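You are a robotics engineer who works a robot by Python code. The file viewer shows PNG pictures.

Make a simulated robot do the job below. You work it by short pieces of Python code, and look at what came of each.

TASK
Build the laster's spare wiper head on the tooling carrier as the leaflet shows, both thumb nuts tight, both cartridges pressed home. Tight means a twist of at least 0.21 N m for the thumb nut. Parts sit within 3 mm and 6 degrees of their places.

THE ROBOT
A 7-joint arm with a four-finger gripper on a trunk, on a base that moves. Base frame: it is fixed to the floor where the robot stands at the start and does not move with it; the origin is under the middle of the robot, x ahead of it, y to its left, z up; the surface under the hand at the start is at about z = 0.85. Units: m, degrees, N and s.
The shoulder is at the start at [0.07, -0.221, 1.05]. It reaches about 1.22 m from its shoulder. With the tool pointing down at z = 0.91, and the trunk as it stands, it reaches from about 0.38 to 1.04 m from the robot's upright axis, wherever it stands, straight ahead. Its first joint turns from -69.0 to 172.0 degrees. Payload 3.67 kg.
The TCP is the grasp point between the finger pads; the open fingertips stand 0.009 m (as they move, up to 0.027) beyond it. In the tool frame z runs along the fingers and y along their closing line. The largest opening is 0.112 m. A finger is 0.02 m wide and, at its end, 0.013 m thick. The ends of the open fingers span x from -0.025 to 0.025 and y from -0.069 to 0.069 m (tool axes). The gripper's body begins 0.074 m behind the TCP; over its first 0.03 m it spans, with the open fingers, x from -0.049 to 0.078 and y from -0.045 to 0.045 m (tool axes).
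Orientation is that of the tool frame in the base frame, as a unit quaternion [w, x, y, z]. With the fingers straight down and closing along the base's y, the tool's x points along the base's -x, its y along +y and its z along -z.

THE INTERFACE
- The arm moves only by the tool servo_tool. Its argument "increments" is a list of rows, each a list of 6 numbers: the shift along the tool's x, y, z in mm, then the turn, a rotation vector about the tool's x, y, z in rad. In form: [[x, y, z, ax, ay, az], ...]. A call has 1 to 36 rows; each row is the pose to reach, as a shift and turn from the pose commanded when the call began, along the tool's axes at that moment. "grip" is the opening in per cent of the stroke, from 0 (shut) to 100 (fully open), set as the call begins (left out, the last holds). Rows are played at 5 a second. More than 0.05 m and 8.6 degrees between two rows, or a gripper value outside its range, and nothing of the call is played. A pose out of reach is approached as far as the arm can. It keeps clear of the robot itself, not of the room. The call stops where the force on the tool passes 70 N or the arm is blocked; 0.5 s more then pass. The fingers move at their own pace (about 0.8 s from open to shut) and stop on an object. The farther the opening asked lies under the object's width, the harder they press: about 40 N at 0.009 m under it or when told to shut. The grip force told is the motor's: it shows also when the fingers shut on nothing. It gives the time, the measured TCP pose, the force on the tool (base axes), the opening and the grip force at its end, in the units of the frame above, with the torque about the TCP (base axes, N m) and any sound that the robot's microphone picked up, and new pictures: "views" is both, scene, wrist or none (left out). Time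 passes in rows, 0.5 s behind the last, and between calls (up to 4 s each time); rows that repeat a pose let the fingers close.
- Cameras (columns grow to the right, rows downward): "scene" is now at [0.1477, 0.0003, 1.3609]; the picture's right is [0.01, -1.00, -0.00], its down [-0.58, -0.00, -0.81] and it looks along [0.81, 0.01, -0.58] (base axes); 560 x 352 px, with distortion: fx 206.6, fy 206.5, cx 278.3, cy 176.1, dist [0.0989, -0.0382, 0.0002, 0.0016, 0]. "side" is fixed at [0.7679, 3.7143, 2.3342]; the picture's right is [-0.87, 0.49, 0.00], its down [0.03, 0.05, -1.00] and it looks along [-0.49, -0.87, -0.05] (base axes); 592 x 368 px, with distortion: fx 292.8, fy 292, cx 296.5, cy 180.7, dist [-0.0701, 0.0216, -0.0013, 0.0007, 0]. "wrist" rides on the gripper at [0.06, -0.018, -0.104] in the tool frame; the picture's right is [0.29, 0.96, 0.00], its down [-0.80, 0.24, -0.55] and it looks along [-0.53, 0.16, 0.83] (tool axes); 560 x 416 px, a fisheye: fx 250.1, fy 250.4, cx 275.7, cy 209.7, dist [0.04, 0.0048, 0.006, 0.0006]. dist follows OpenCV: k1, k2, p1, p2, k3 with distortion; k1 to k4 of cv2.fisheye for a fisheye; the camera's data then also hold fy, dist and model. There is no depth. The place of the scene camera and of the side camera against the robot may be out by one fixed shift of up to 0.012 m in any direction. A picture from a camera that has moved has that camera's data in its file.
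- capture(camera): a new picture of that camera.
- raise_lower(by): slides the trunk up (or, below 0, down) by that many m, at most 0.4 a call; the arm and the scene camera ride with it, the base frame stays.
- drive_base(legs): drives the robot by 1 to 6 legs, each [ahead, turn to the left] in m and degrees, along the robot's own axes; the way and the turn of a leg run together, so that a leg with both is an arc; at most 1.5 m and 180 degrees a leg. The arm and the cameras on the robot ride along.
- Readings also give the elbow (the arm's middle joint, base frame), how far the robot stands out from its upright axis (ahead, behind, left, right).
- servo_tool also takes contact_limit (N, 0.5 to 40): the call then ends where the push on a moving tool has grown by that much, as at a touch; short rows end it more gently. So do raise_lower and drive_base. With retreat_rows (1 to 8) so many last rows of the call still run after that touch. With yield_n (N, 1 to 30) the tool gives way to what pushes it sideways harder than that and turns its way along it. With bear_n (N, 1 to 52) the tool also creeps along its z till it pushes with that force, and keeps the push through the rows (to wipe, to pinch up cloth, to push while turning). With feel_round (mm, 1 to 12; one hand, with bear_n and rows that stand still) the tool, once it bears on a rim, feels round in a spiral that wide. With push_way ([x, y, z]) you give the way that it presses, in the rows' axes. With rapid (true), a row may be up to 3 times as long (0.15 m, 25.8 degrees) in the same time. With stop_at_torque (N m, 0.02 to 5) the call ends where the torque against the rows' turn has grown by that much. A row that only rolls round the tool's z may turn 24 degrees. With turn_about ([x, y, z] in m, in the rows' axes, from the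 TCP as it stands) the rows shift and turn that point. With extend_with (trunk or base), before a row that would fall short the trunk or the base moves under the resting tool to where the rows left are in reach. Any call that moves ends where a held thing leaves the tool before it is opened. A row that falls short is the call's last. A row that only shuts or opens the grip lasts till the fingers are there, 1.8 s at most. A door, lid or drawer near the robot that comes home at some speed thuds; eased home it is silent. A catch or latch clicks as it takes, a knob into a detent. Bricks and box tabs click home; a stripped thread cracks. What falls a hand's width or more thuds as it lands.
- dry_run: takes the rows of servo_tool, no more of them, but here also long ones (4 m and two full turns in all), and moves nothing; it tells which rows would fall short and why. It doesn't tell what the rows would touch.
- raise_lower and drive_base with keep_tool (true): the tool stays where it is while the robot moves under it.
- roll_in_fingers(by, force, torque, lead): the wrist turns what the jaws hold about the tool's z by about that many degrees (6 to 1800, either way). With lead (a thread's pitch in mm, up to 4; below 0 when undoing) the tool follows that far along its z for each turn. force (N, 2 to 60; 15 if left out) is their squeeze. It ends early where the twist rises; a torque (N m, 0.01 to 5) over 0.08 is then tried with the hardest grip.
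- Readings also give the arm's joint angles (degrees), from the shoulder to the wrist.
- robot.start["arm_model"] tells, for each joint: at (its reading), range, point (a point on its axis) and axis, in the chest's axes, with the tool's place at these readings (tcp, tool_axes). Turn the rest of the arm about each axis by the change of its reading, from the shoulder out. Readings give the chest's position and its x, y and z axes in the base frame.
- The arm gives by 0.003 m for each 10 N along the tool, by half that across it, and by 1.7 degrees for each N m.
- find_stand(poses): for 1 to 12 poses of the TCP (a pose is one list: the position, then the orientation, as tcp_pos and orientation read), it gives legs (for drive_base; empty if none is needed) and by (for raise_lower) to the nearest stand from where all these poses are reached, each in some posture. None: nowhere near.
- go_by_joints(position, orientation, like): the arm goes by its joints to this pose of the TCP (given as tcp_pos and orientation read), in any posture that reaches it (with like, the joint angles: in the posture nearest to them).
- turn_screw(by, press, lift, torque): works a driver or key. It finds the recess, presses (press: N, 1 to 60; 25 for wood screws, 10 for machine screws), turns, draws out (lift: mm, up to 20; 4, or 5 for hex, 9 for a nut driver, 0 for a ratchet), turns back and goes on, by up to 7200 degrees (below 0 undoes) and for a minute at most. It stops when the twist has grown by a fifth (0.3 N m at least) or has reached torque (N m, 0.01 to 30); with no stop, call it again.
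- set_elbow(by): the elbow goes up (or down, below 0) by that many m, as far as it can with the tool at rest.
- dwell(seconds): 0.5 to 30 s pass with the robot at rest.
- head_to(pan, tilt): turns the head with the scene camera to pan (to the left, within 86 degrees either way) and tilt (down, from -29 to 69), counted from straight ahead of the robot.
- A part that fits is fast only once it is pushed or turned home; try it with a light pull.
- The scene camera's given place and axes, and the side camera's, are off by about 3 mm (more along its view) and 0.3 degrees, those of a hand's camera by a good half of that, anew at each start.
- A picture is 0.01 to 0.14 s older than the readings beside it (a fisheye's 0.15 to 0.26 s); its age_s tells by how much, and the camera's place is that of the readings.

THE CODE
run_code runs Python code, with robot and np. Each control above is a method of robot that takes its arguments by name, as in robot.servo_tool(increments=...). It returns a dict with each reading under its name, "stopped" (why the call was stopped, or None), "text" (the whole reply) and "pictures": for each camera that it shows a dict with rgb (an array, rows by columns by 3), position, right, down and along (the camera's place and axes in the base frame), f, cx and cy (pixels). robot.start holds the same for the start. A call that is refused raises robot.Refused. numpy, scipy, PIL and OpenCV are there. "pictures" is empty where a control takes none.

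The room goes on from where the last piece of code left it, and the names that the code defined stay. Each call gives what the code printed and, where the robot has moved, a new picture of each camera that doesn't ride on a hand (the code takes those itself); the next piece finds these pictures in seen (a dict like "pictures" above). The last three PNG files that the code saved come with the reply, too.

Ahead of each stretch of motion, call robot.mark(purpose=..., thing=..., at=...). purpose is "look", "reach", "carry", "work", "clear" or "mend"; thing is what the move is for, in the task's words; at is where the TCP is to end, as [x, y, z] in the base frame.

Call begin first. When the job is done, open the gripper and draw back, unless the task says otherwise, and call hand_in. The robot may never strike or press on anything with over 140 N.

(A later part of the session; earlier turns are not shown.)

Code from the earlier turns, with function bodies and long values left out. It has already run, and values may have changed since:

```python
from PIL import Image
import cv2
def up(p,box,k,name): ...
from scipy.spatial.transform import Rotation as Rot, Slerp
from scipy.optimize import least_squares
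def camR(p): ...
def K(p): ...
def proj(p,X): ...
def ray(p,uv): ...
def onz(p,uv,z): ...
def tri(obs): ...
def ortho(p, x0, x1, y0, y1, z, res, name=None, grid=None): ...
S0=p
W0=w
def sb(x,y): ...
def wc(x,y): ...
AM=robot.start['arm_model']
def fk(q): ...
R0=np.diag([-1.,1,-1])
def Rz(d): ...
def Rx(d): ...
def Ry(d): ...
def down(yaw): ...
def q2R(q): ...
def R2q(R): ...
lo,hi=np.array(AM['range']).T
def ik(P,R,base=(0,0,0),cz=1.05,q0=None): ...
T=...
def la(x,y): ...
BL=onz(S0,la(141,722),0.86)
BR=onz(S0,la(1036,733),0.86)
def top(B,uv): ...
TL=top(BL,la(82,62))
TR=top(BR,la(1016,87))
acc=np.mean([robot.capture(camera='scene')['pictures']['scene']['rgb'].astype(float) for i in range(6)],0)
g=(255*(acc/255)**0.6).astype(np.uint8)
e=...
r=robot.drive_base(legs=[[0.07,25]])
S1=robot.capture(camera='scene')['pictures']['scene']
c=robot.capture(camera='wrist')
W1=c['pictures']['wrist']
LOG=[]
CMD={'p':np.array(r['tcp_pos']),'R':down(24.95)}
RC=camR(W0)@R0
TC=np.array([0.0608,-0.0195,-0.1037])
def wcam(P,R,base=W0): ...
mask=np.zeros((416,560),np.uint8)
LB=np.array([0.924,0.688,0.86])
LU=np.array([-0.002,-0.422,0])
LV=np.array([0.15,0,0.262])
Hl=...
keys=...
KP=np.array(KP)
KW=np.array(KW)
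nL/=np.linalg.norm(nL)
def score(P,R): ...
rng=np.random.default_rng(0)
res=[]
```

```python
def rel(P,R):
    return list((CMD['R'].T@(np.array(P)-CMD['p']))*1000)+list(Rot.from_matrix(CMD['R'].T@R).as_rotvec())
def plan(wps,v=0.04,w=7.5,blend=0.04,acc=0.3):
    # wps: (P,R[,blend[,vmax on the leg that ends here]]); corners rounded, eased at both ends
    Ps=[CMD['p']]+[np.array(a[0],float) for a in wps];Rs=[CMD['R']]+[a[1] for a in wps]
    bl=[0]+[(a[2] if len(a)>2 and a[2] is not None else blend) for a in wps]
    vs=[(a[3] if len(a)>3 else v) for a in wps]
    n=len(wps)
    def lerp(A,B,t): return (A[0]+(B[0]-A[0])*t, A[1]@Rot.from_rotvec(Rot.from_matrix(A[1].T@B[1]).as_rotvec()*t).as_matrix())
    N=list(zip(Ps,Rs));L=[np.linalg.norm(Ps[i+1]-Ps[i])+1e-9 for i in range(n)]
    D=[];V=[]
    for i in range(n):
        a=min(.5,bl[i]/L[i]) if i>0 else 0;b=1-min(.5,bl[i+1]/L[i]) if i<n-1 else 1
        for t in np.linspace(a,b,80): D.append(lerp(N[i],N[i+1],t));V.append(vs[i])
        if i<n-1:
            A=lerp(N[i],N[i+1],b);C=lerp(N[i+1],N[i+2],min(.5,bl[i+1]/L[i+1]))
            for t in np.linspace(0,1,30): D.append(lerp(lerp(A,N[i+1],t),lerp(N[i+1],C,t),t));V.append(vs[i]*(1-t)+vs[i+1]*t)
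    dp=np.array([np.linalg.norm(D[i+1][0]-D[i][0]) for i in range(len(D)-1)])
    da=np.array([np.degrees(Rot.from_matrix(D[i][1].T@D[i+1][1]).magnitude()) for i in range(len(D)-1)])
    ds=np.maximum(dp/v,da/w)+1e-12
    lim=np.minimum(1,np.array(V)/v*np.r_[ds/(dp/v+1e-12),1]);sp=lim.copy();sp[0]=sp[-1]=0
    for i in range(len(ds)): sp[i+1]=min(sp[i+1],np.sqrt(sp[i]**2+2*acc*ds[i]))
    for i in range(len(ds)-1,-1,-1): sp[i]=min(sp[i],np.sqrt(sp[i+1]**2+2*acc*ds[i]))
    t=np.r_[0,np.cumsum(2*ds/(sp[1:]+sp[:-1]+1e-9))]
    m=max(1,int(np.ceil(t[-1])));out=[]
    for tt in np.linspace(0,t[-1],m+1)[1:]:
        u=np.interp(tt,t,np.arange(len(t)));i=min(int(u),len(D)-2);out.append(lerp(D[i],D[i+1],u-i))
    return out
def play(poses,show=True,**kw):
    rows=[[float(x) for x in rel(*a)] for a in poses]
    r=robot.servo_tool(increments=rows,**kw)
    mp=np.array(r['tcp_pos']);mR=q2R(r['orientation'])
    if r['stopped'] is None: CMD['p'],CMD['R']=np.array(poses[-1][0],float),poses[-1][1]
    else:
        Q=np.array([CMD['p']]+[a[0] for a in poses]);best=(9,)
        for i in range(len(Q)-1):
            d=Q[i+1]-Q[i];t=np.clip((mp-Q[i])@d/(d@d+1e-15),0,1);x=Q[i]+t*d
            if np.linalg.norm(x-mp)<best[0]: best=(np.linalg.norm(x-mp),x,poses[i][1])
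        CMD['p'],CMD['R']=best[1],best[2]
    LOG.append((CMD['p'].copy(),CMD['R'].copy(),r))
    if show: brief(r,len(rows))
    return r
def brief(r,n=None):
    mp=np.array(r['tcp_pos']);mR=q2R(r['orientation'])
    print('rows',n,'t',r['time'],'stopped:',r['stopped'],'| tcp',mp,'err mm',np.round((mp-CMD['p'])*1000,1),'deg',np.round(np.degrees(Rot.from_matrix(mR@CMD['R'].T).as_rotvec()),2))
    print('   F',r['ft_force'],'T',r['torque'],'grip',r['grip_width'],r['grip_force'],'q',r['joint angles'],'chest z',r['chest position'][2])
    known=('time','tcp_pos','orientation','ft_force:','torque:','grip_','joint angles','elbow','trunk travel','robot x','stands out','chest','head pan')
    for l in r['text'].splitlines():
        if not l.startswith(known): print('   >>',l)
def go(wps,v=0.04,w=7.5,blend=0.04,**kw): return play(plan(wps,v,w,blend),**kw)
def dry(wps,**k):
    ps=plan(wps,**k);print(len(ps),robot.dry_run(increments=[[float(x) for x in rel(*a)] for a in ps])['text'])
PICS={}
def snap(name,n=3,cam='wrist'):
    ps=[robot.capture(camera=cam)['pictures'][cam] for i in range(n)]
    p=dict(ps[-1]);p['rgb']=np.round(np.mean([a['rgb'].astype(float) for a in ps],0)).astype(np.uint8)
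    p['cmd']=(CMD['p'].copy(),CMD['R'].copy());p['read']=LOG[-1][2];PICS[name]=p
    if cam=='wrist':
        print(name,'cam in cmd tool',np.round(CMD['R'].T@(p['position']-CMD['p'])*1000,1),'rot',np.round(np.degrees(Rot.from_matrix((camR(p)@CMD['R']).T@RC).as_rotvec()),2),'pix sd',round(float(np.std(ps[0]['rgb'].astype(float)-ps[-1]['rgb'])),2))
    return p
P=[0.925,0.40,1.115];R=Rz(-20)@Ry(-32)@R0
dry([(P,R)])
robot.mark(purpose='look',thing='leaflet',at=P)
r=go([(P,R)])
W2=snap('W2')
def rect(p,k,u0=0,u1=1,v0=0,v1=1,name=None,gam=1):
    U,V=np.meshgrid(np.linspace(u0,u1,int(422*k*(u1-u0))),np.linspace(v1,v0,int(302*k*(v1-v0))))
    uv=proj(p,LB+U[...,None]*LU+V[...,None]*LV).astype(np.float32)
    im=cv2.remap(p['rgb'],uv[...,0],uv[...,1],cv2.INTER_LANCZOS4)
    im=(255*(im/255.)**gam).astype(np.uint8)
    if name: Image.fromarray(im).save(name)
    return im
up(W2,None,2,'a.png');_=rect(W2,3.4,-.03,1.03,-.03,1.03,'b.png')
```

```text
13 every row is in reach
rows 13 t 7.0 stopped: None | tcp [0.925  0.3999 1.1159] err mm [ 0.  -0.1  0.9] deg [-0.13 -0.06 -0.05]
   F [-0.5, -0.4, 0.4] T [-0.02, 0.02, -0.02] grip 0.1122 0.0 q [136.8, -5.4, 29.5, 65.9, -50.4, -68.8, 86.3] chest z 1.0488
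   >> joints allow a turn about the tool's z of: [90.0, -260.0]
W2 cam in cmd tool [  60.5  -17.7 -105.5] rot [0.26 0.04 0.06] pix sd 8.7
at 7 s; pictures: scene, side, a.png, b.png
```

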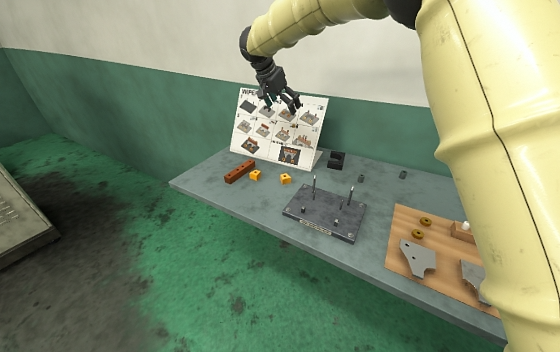

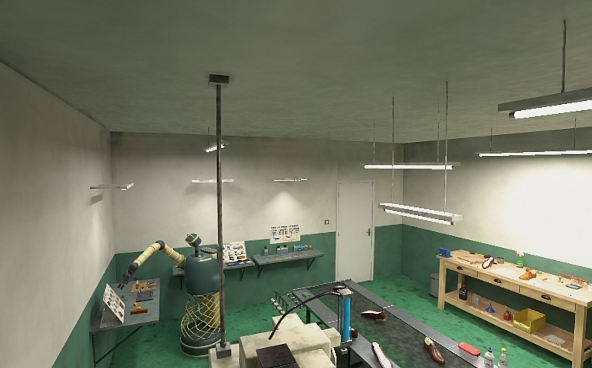

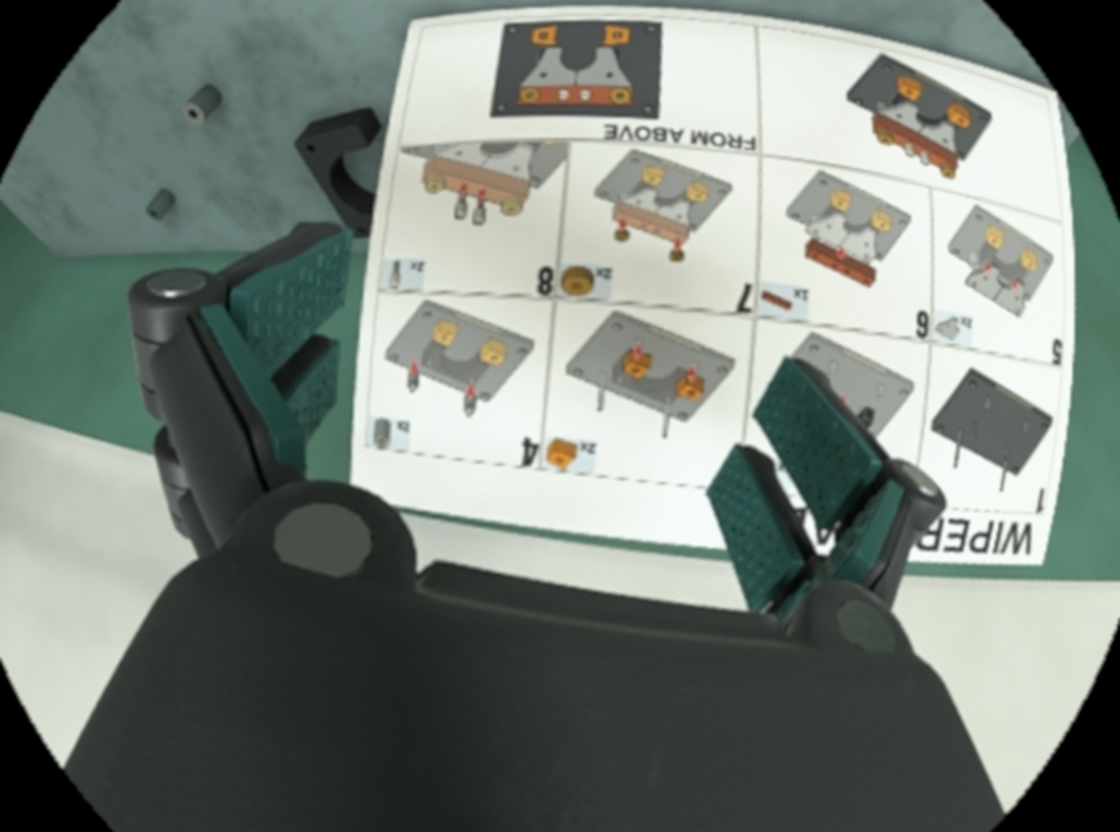

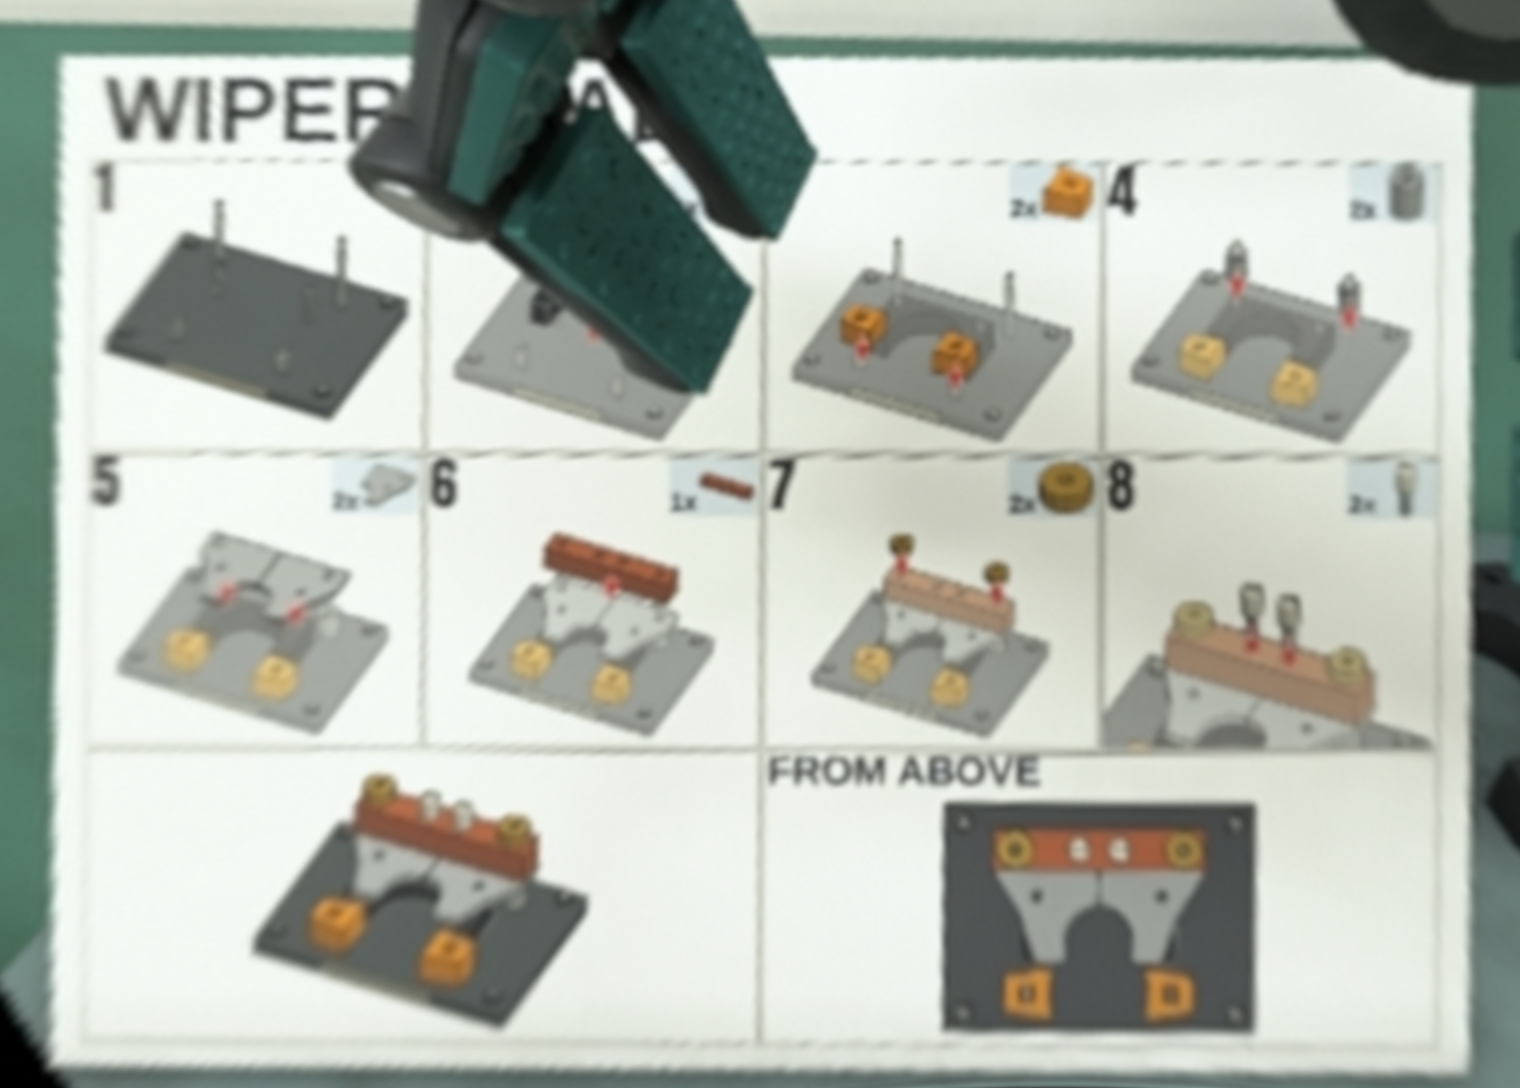

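```python
W2=snap('W2',8)
def sharp(p,sig=0.9,it=12):
    q=dict(p);o=p['rgb'].astype(np.float32)+1;e=o.copy()
    for i in range(it): e*=cv2.GaussianBlur(o/(cv2.GaussianBlur(e,(0,0),sig)+1e-6),(0,0),sig)
    q['rgb']=np.clip(e-1,0,255).astype(np.uint8);return q
q=sharp(W2)
_=rect(q,11,.6,.88,0.01,.29,'a.png');_=rect(q,6.5,.49,1,0.3,.92,'b.png');_=rect(q,6.5,.0,.51,0.0,.62,'c.png')
```

```text
W2 cam in cmd tool [  60.5  -17.7 -105.5] rot [0.26 0.04 0.06] pix sd 1.08
at 7 s; pictures: a.png, b.png, c.png
```

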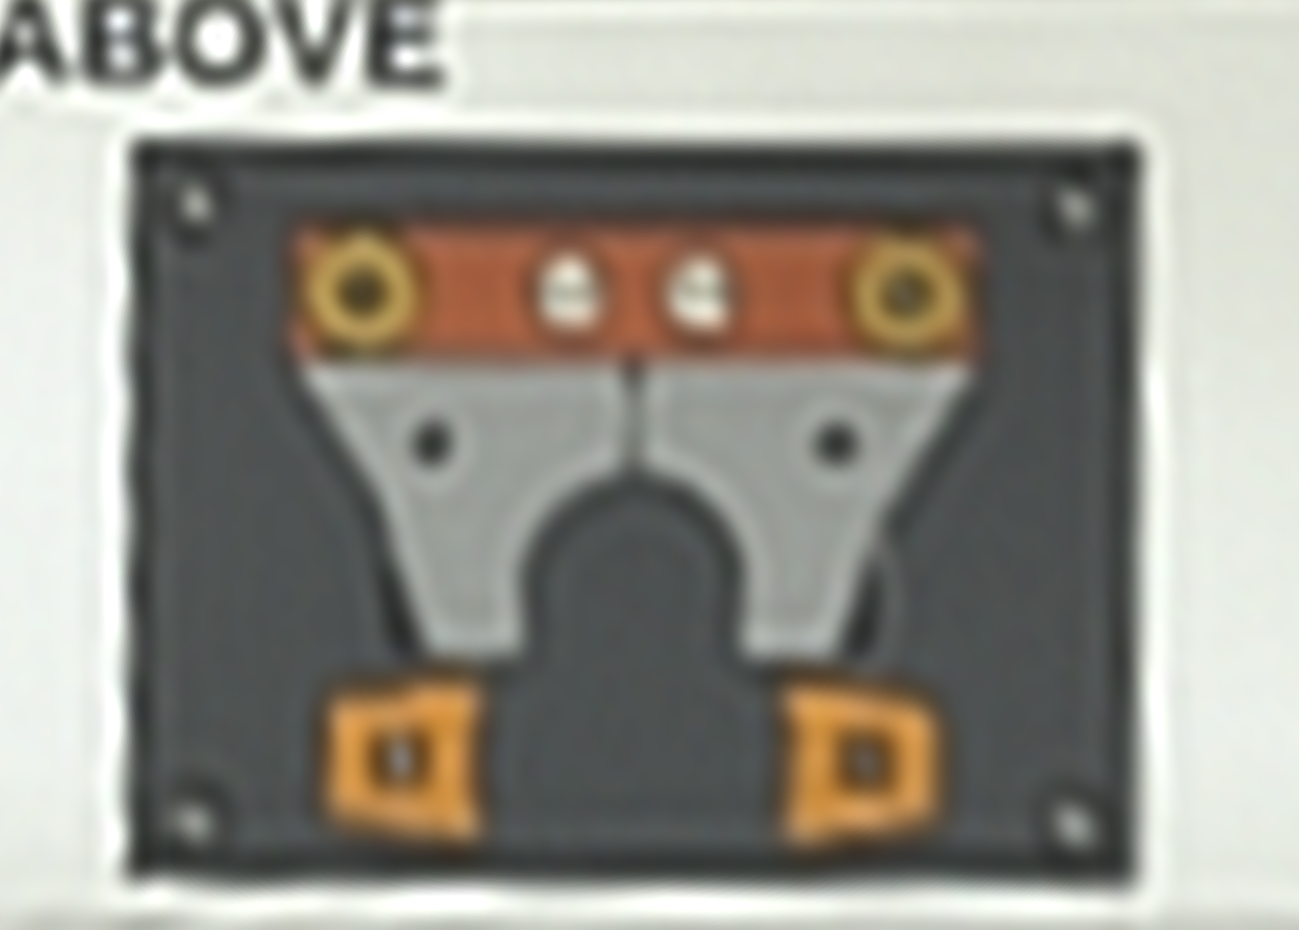

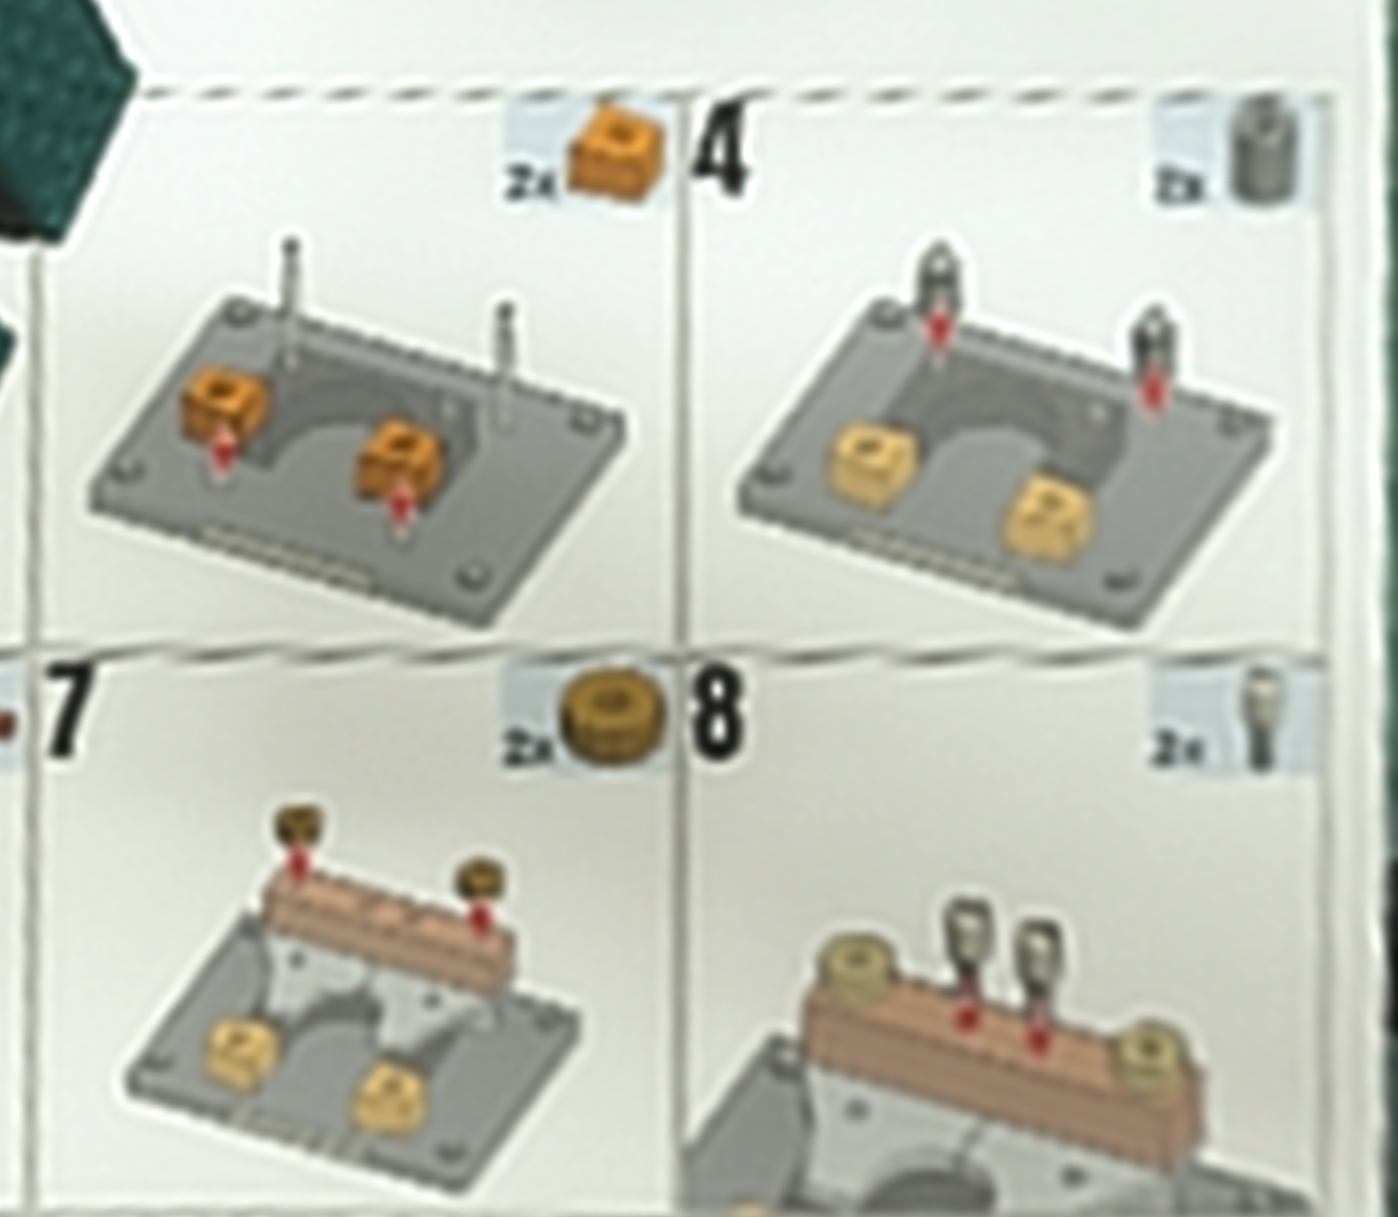

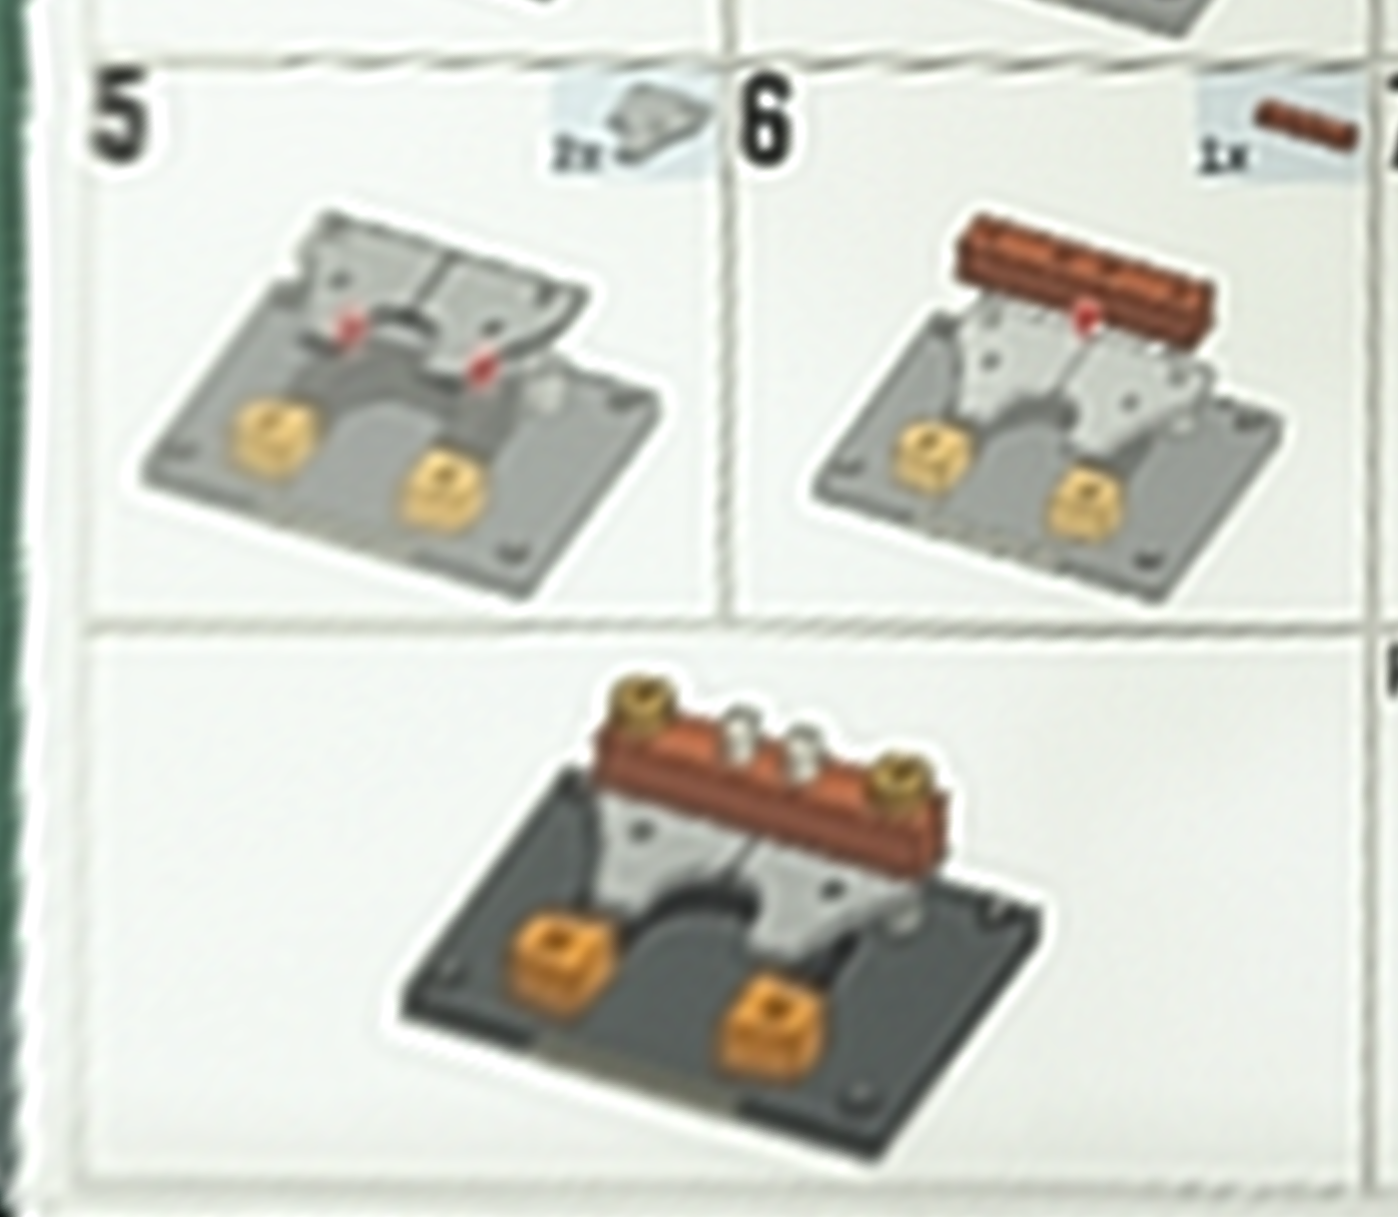

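```python
def crop(p,c,hw,k,gam=1,marks=None,hh=None,sh=False):
    hh=hh or hw
    src=sharp(p,0.8,6)['rgb'] if sh else p['rgb']
    x0=int(round(c[0]))-hw;y0=int(round(c[1]))-hh
    U,V=np.meshgrid(x0+np.arange(2*hw*k)/k,y0+np.arange(2*hh*k)/k)
    im=cv2.remap(src,U.astype(np.float32),V.astype(np.float32),cv2.INTER_CUBIC)
    im=np.ascontiguousarray((255*(im/255.)**gam).astype(np.uint8))
    st=10 if k>=5 else 20
    for x in range(-(-x0//st)*st,x0+2*hw,st):
        cv2.line(im,((x-x0)*k,0),((x-x0)*k,6),(255,0,0),1);cv2.putText(im,str(x),((x-x0)*k-12,18),0,0.4,(255,0,0),1)
        for y in range(-(-y0//st)*st,y0+2*hh,st): cv2.circle(im,((x-x0)*k,(y-y0)*k),1,(255,0,0),-1)
    for y in range(-(-y0//st)*st,y0+2*hh,st):
        cv2.line(im,(0,(y-y0)*k),(6,(y-y0)*k),(255,0,0),1);cv2.putText(im,str(y),(8,(y-y0)*k+4),0,0.4,(255,0,0),1)
    if marks is not None:
        for m in marks:
            m=np.asarray(m,float)
            if m.shape[-1]==3: m=proj(p,m)
            m=np.round((m-[x0,y0])*k*16).astype(np.int32)
            if m.ndim==1: cv2.circle(im,tuple(int(a) for a in m),40,(255,0,255),1,cv2.LINE_AA,4)
            else: cv2.polylines(im,[m],False,(255,0,255),1,cv2.LINE_AA,4)
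    print('crop origin',x0,y0,'k',k)
    return im
def save(name,*ims):
    h=max(i.shape[0] for i in ims)
    Image.fromarray(np.hstack([np.pad(i,((0,h-i.shape[0]),(0,0),(0,0))) for i in ims])).save(name)
save('a.png',crop(W1,(235,227),35,10,.6),crop(W2,(172,85),35,10,.5))
save('b.png',crop(W1,(332,95),85,7))
save('c.png',crop(W0,(450,180),60,9))
```

```text
crop origin 200 192 k 10
crop origin 137 50 k 10
crop origin 247 10 k 7
crop origin 390 120 k 9
at 7 s; pictures: a.png, b.png, c.png
```

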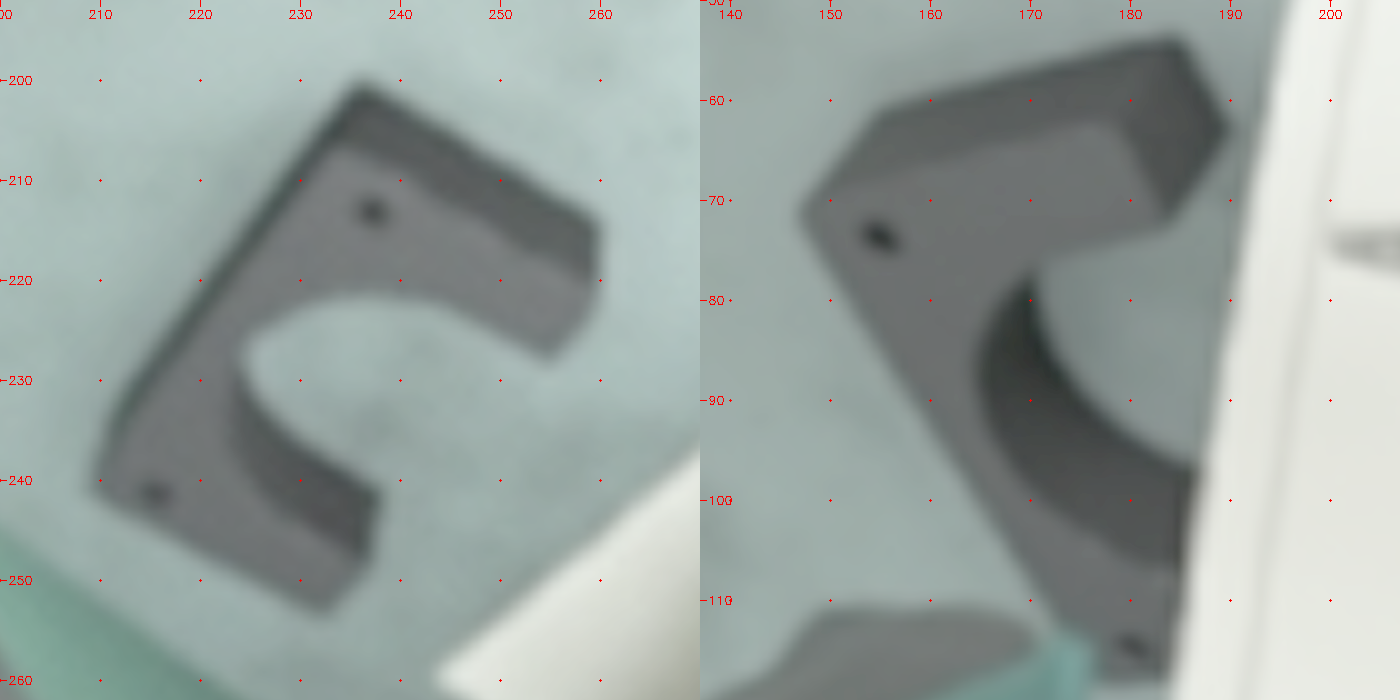

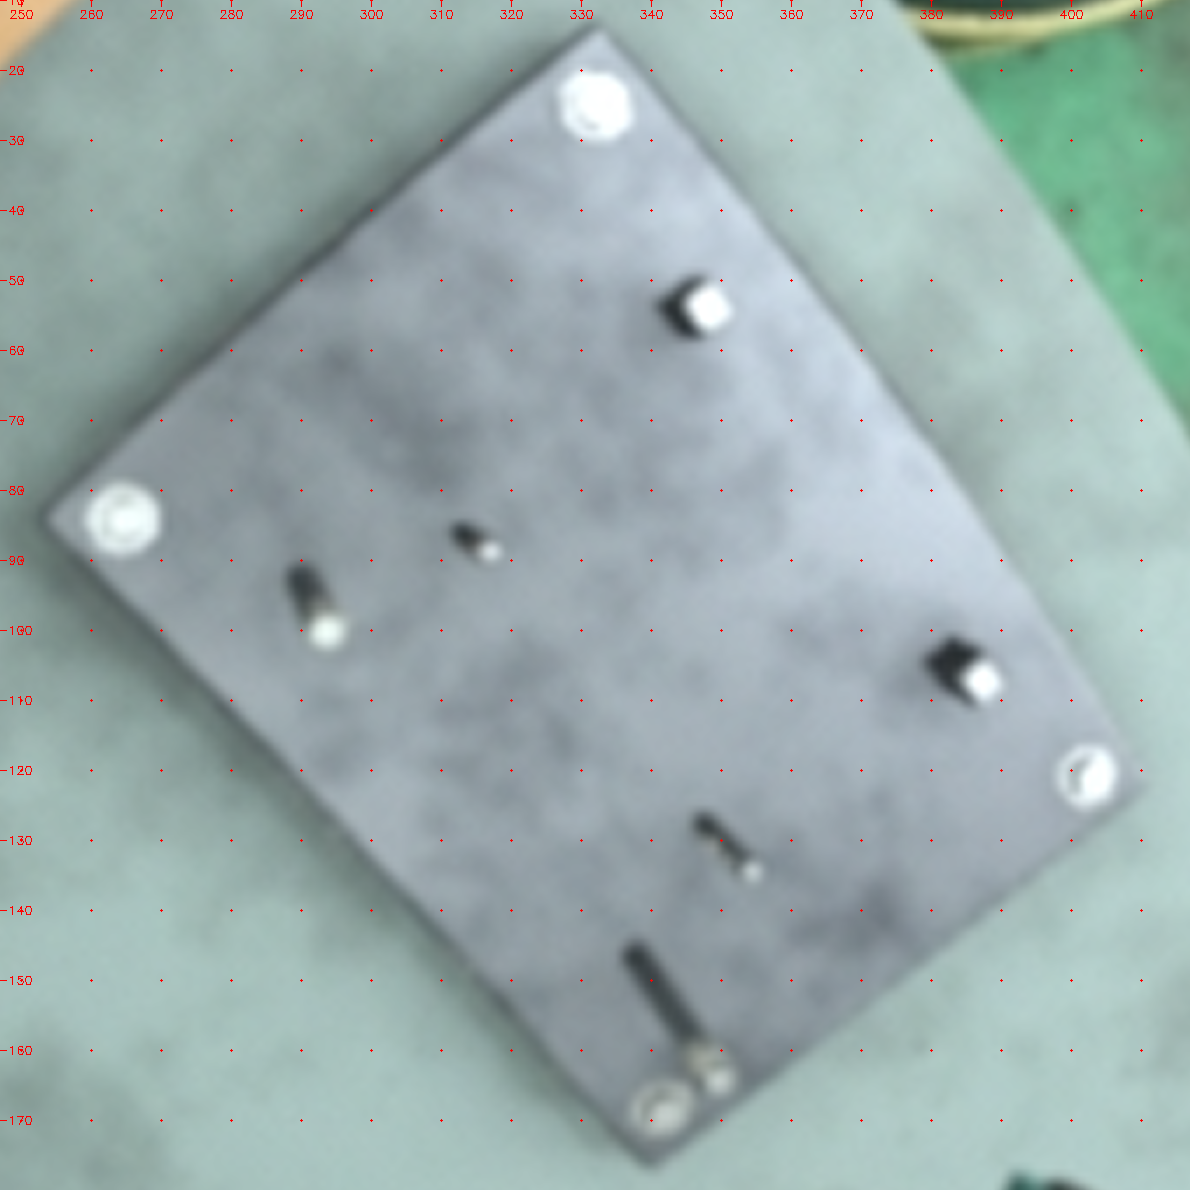

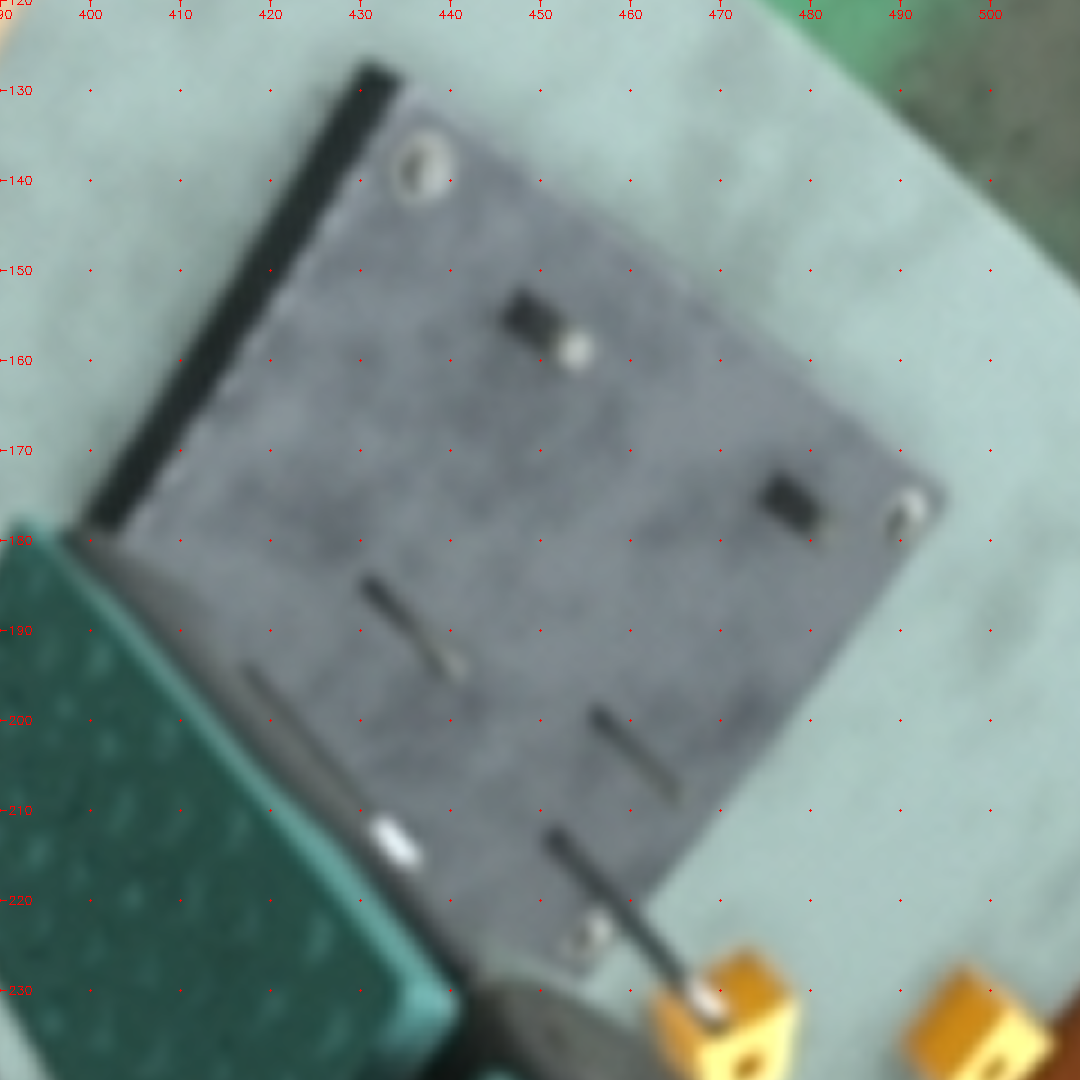

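```python
for n,a,b in [('hole near',(237.2,213.1),(155,73.6)),('hole far',(215.6,241.4),(180.3,114.7)),('corner back near top',(233.5,206.2),(146.6,70.8)),('leg inner top',(255,228.6),(183.8,73)),('leg outer top',(259.6,220.7),(178.3,61.3)),('leg outer bot',(260.2,214),(184.8,53.2)),('back near bot',(235.8,199.2),(155,61.2))]:
    print(n,*tri([(W1,a),(W2,b)]))
for n,a,b in [('scrNR',(332.3,25.2),(437.1,138.6)),('scrNL',(402.3,120.9),(490.5,177.2)),('scrFL',(341.4,168.3),(455.5,223.7)),('pegR',(348,53.8),(453.6,158.8)),('pinR top',(316.9,88.7),(440.9,194.3)),('pinR base',(313.2,86.5),(430.8,184.8)),('pinL top',(354.3,134.3),(465.5,209)),('pinL base',(347.4,127.4),(456.2,199.2)),('studR top',(293.7,100.2),(435.6,215.5)),('studL top',(349.6,164.2),(470,233)),('studL base',(337.8,146.2),(451.3,212.8)),('cNR',(332.7,13.5),(435.2,129.3)),('cNL',(411.5,122.5),(495.5,175)),('cFL',(339.7,177.2),(454.3,229.3))]:
    print(n,*tri([(W1,a),(W0,b)]))
save('a.png',ortho(W1,0.97,1.15,0.11,0.27,0.89,0.00025,None,0.02),ortho(W2,0.97,1.15,0.11,0.27,0.89,0.00025,None,0.02))
```

```text
hole near [0.9984 0.1633 0.8744] [array([ 0.09, -0.13]), array([0.02, 0.2 ])]
hole far [1.09   0.1718 0.8753] [array([ 0.09, -0.16]), array([0.01, 0.22])]
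corner back near top [0.9917 0.1487 0.8722] [array([ 0.04, -0.05]), array([0.01, 0.08])]
leg inner top [1.0046 0.2141 0.8746] [array([ 0.14, -0.2 ]), array([0.02, 0.33])]
leg outer top [0.9854 0.2103 0.8703] [array([ 0.11, -0.15]), array([0.02, 0.26])]
leg outer bot [0.9858 0.2104 0.846 ] [array([ 0.05, -0.07]), array([0.01, 0.12])]
back near bot [0.992  0.1498 0.8444] [array([-0.01,  0.01]), array([-0.  , -0.01])]
scrNR [0.6393 0.0595 0.8708] [array([-0.16,  0.07]), array([ 0.11, -0.08])]
scrNL [0.6557 0.2596 0.8691] [array([ 0.05, -0.01]), array([-0.04,  0.02])]
scrFL [0.7963 0.2472 0.8691] [array([ 0.2 , -0.08]), array([-0.13,  0.1 ])]
pegR [0.6576 0.1045 0.8904] [array([-0.23,  0.08]), array([ 0.15, -0.1 ])]
pinR top [0.7294 0.1054 0.9099] [array([ 0.06, -0.03]), array([-0.04,  0.03])]
pinR base [0.7303 0.1062 0.8686] [array([-0.21,  0.09]), array([ 0.13, -0.11])]
pinL top [0.7381 0.1978 0.9084] [array([-0.39,  0.14]), array([ 0.25, -0.17])]
pinL base [0.7378 0.1968 0.8698] [array([-0.03,  0.01]), array([ 0.02, -0.01])]
studR top [0.7614 0.0874 0.9467] [array([ 0.74, -0.35]), array([-0.42,  0.38])]
studL top [0.7725 0.2119 0.9462] [array([ 0.33, -0.12]), array([-0.2 ,  0.14])]
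studL base [0.7729 0.21   0.8693] [array([-0.13,  0.05]), array([ 0.08, -0.06])]
cNR [0.6251 0.0472 0.8684] [array([-0.3 ,  0.12]), array([ 0.21, -0.15])]
cNL [0.6443 0.2752 0.8671] [array([-0.6 ,  0.13]), array([ 0.42, -0.2 ])]
cFL [0.8117 0.2591 0.8675] [array([-0.23,  0.09]), array([ 0.15, -0.12])]
at 7 s; pictures: a.png
```

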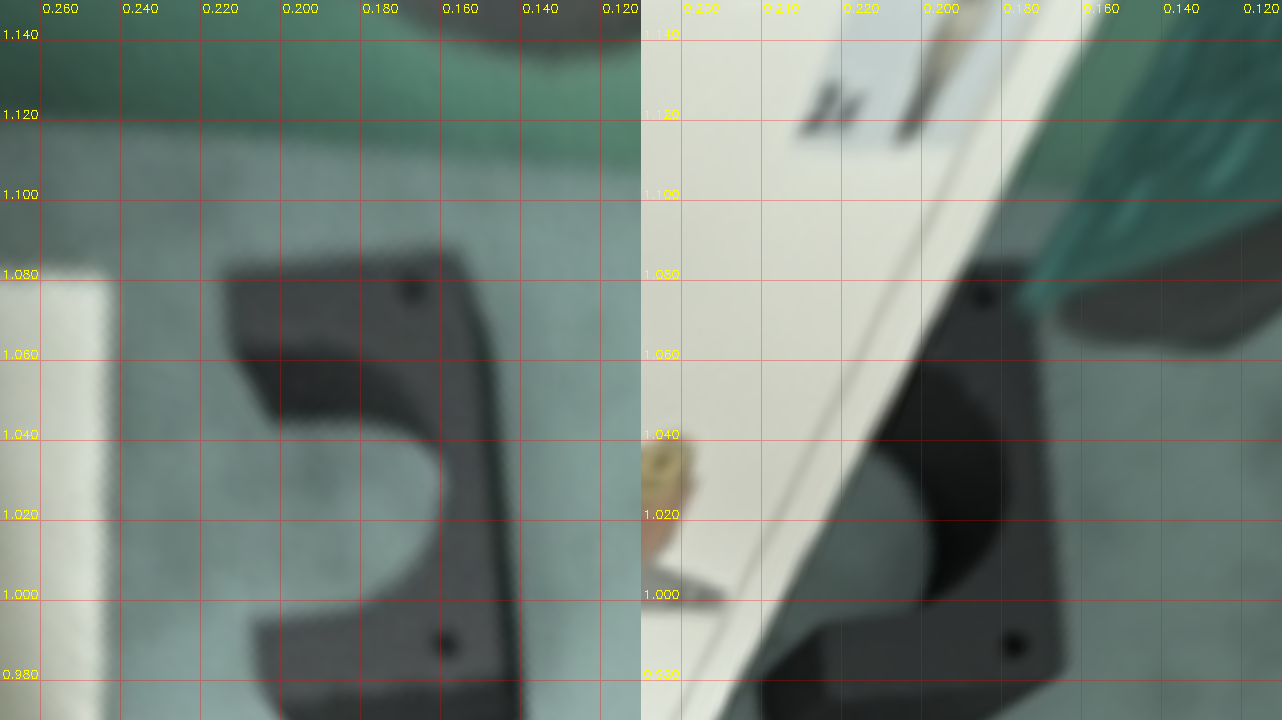

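```python
def snap(name,n=4,cam='wrist'):
    robot.capture(camera=cam)
    ps=[robot.capture(camera=cam)['pictures'][cam] for i in range(n)]
    p=dict(ps[-1]);p['rgb']=np.round(np.mean([a['rgb'].astype(float) for a in ps],0)).astype(np.uint8)
    p['cmd']=(CMD['p'].copy(),CMD['R'].copy());p['read']=LOG[-1][2];PICS[name]=p
    if cam=='wrist':
        print(name,'cam in cmd tool',np.round(CMD['R'].T@(p['position']-CMD['p'])*1000,1),'rot',np.round(np.degrees(Rot.from_matrix((camR(p)@CMD['R']).T@RC).as_rotvec()),2),'pix sd',round(float(np.std(ps[0]['rgb'].astype(float)-ps[-1]['rgb'])),2))
    return p
wp=[([0.93,0.165,1.08],Ry(-10)@R0,0.1),([1.043,0.165,0.945],down(5.3))]
dry(wp)
robot.mark(purpose='reach',thing='U-shaped pad of the wiper head',at=[1.043,0.165,0.885])
r=go(wp,grip=42)
W3=snap('W3')
up(W3,None,2,'a.png');save('b.png',crop(W3,(275,160),100,6,.6))
```

```text
13 every row is in reach
rows 13 t 10.3 stopped: None | tcp [1.0443 0.1655 0.9449] err mm [ 1.3  0.5 -0.1] deg [-0.12  0.11 -0.03]
   F [0.1, 0.2, 0.1] T [-0.02, 0.01, 0.0] grip 0.0467 0.1 q [121.7, 22.7, 35.9, 63.5, -43.9, -73.1, 38.6] chest z 1.0514
   >> joints allow a turn about the tool's z of: [180.0, -220.0]
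W3 cam in cmd tool [  58.6  -19.7 -103.4] rot [0.01 0.2  0.1 ] pix sd 5.14
crop origin 175 60 k 6
at 10 s; pictures: scene, side, a.png, b.png
```

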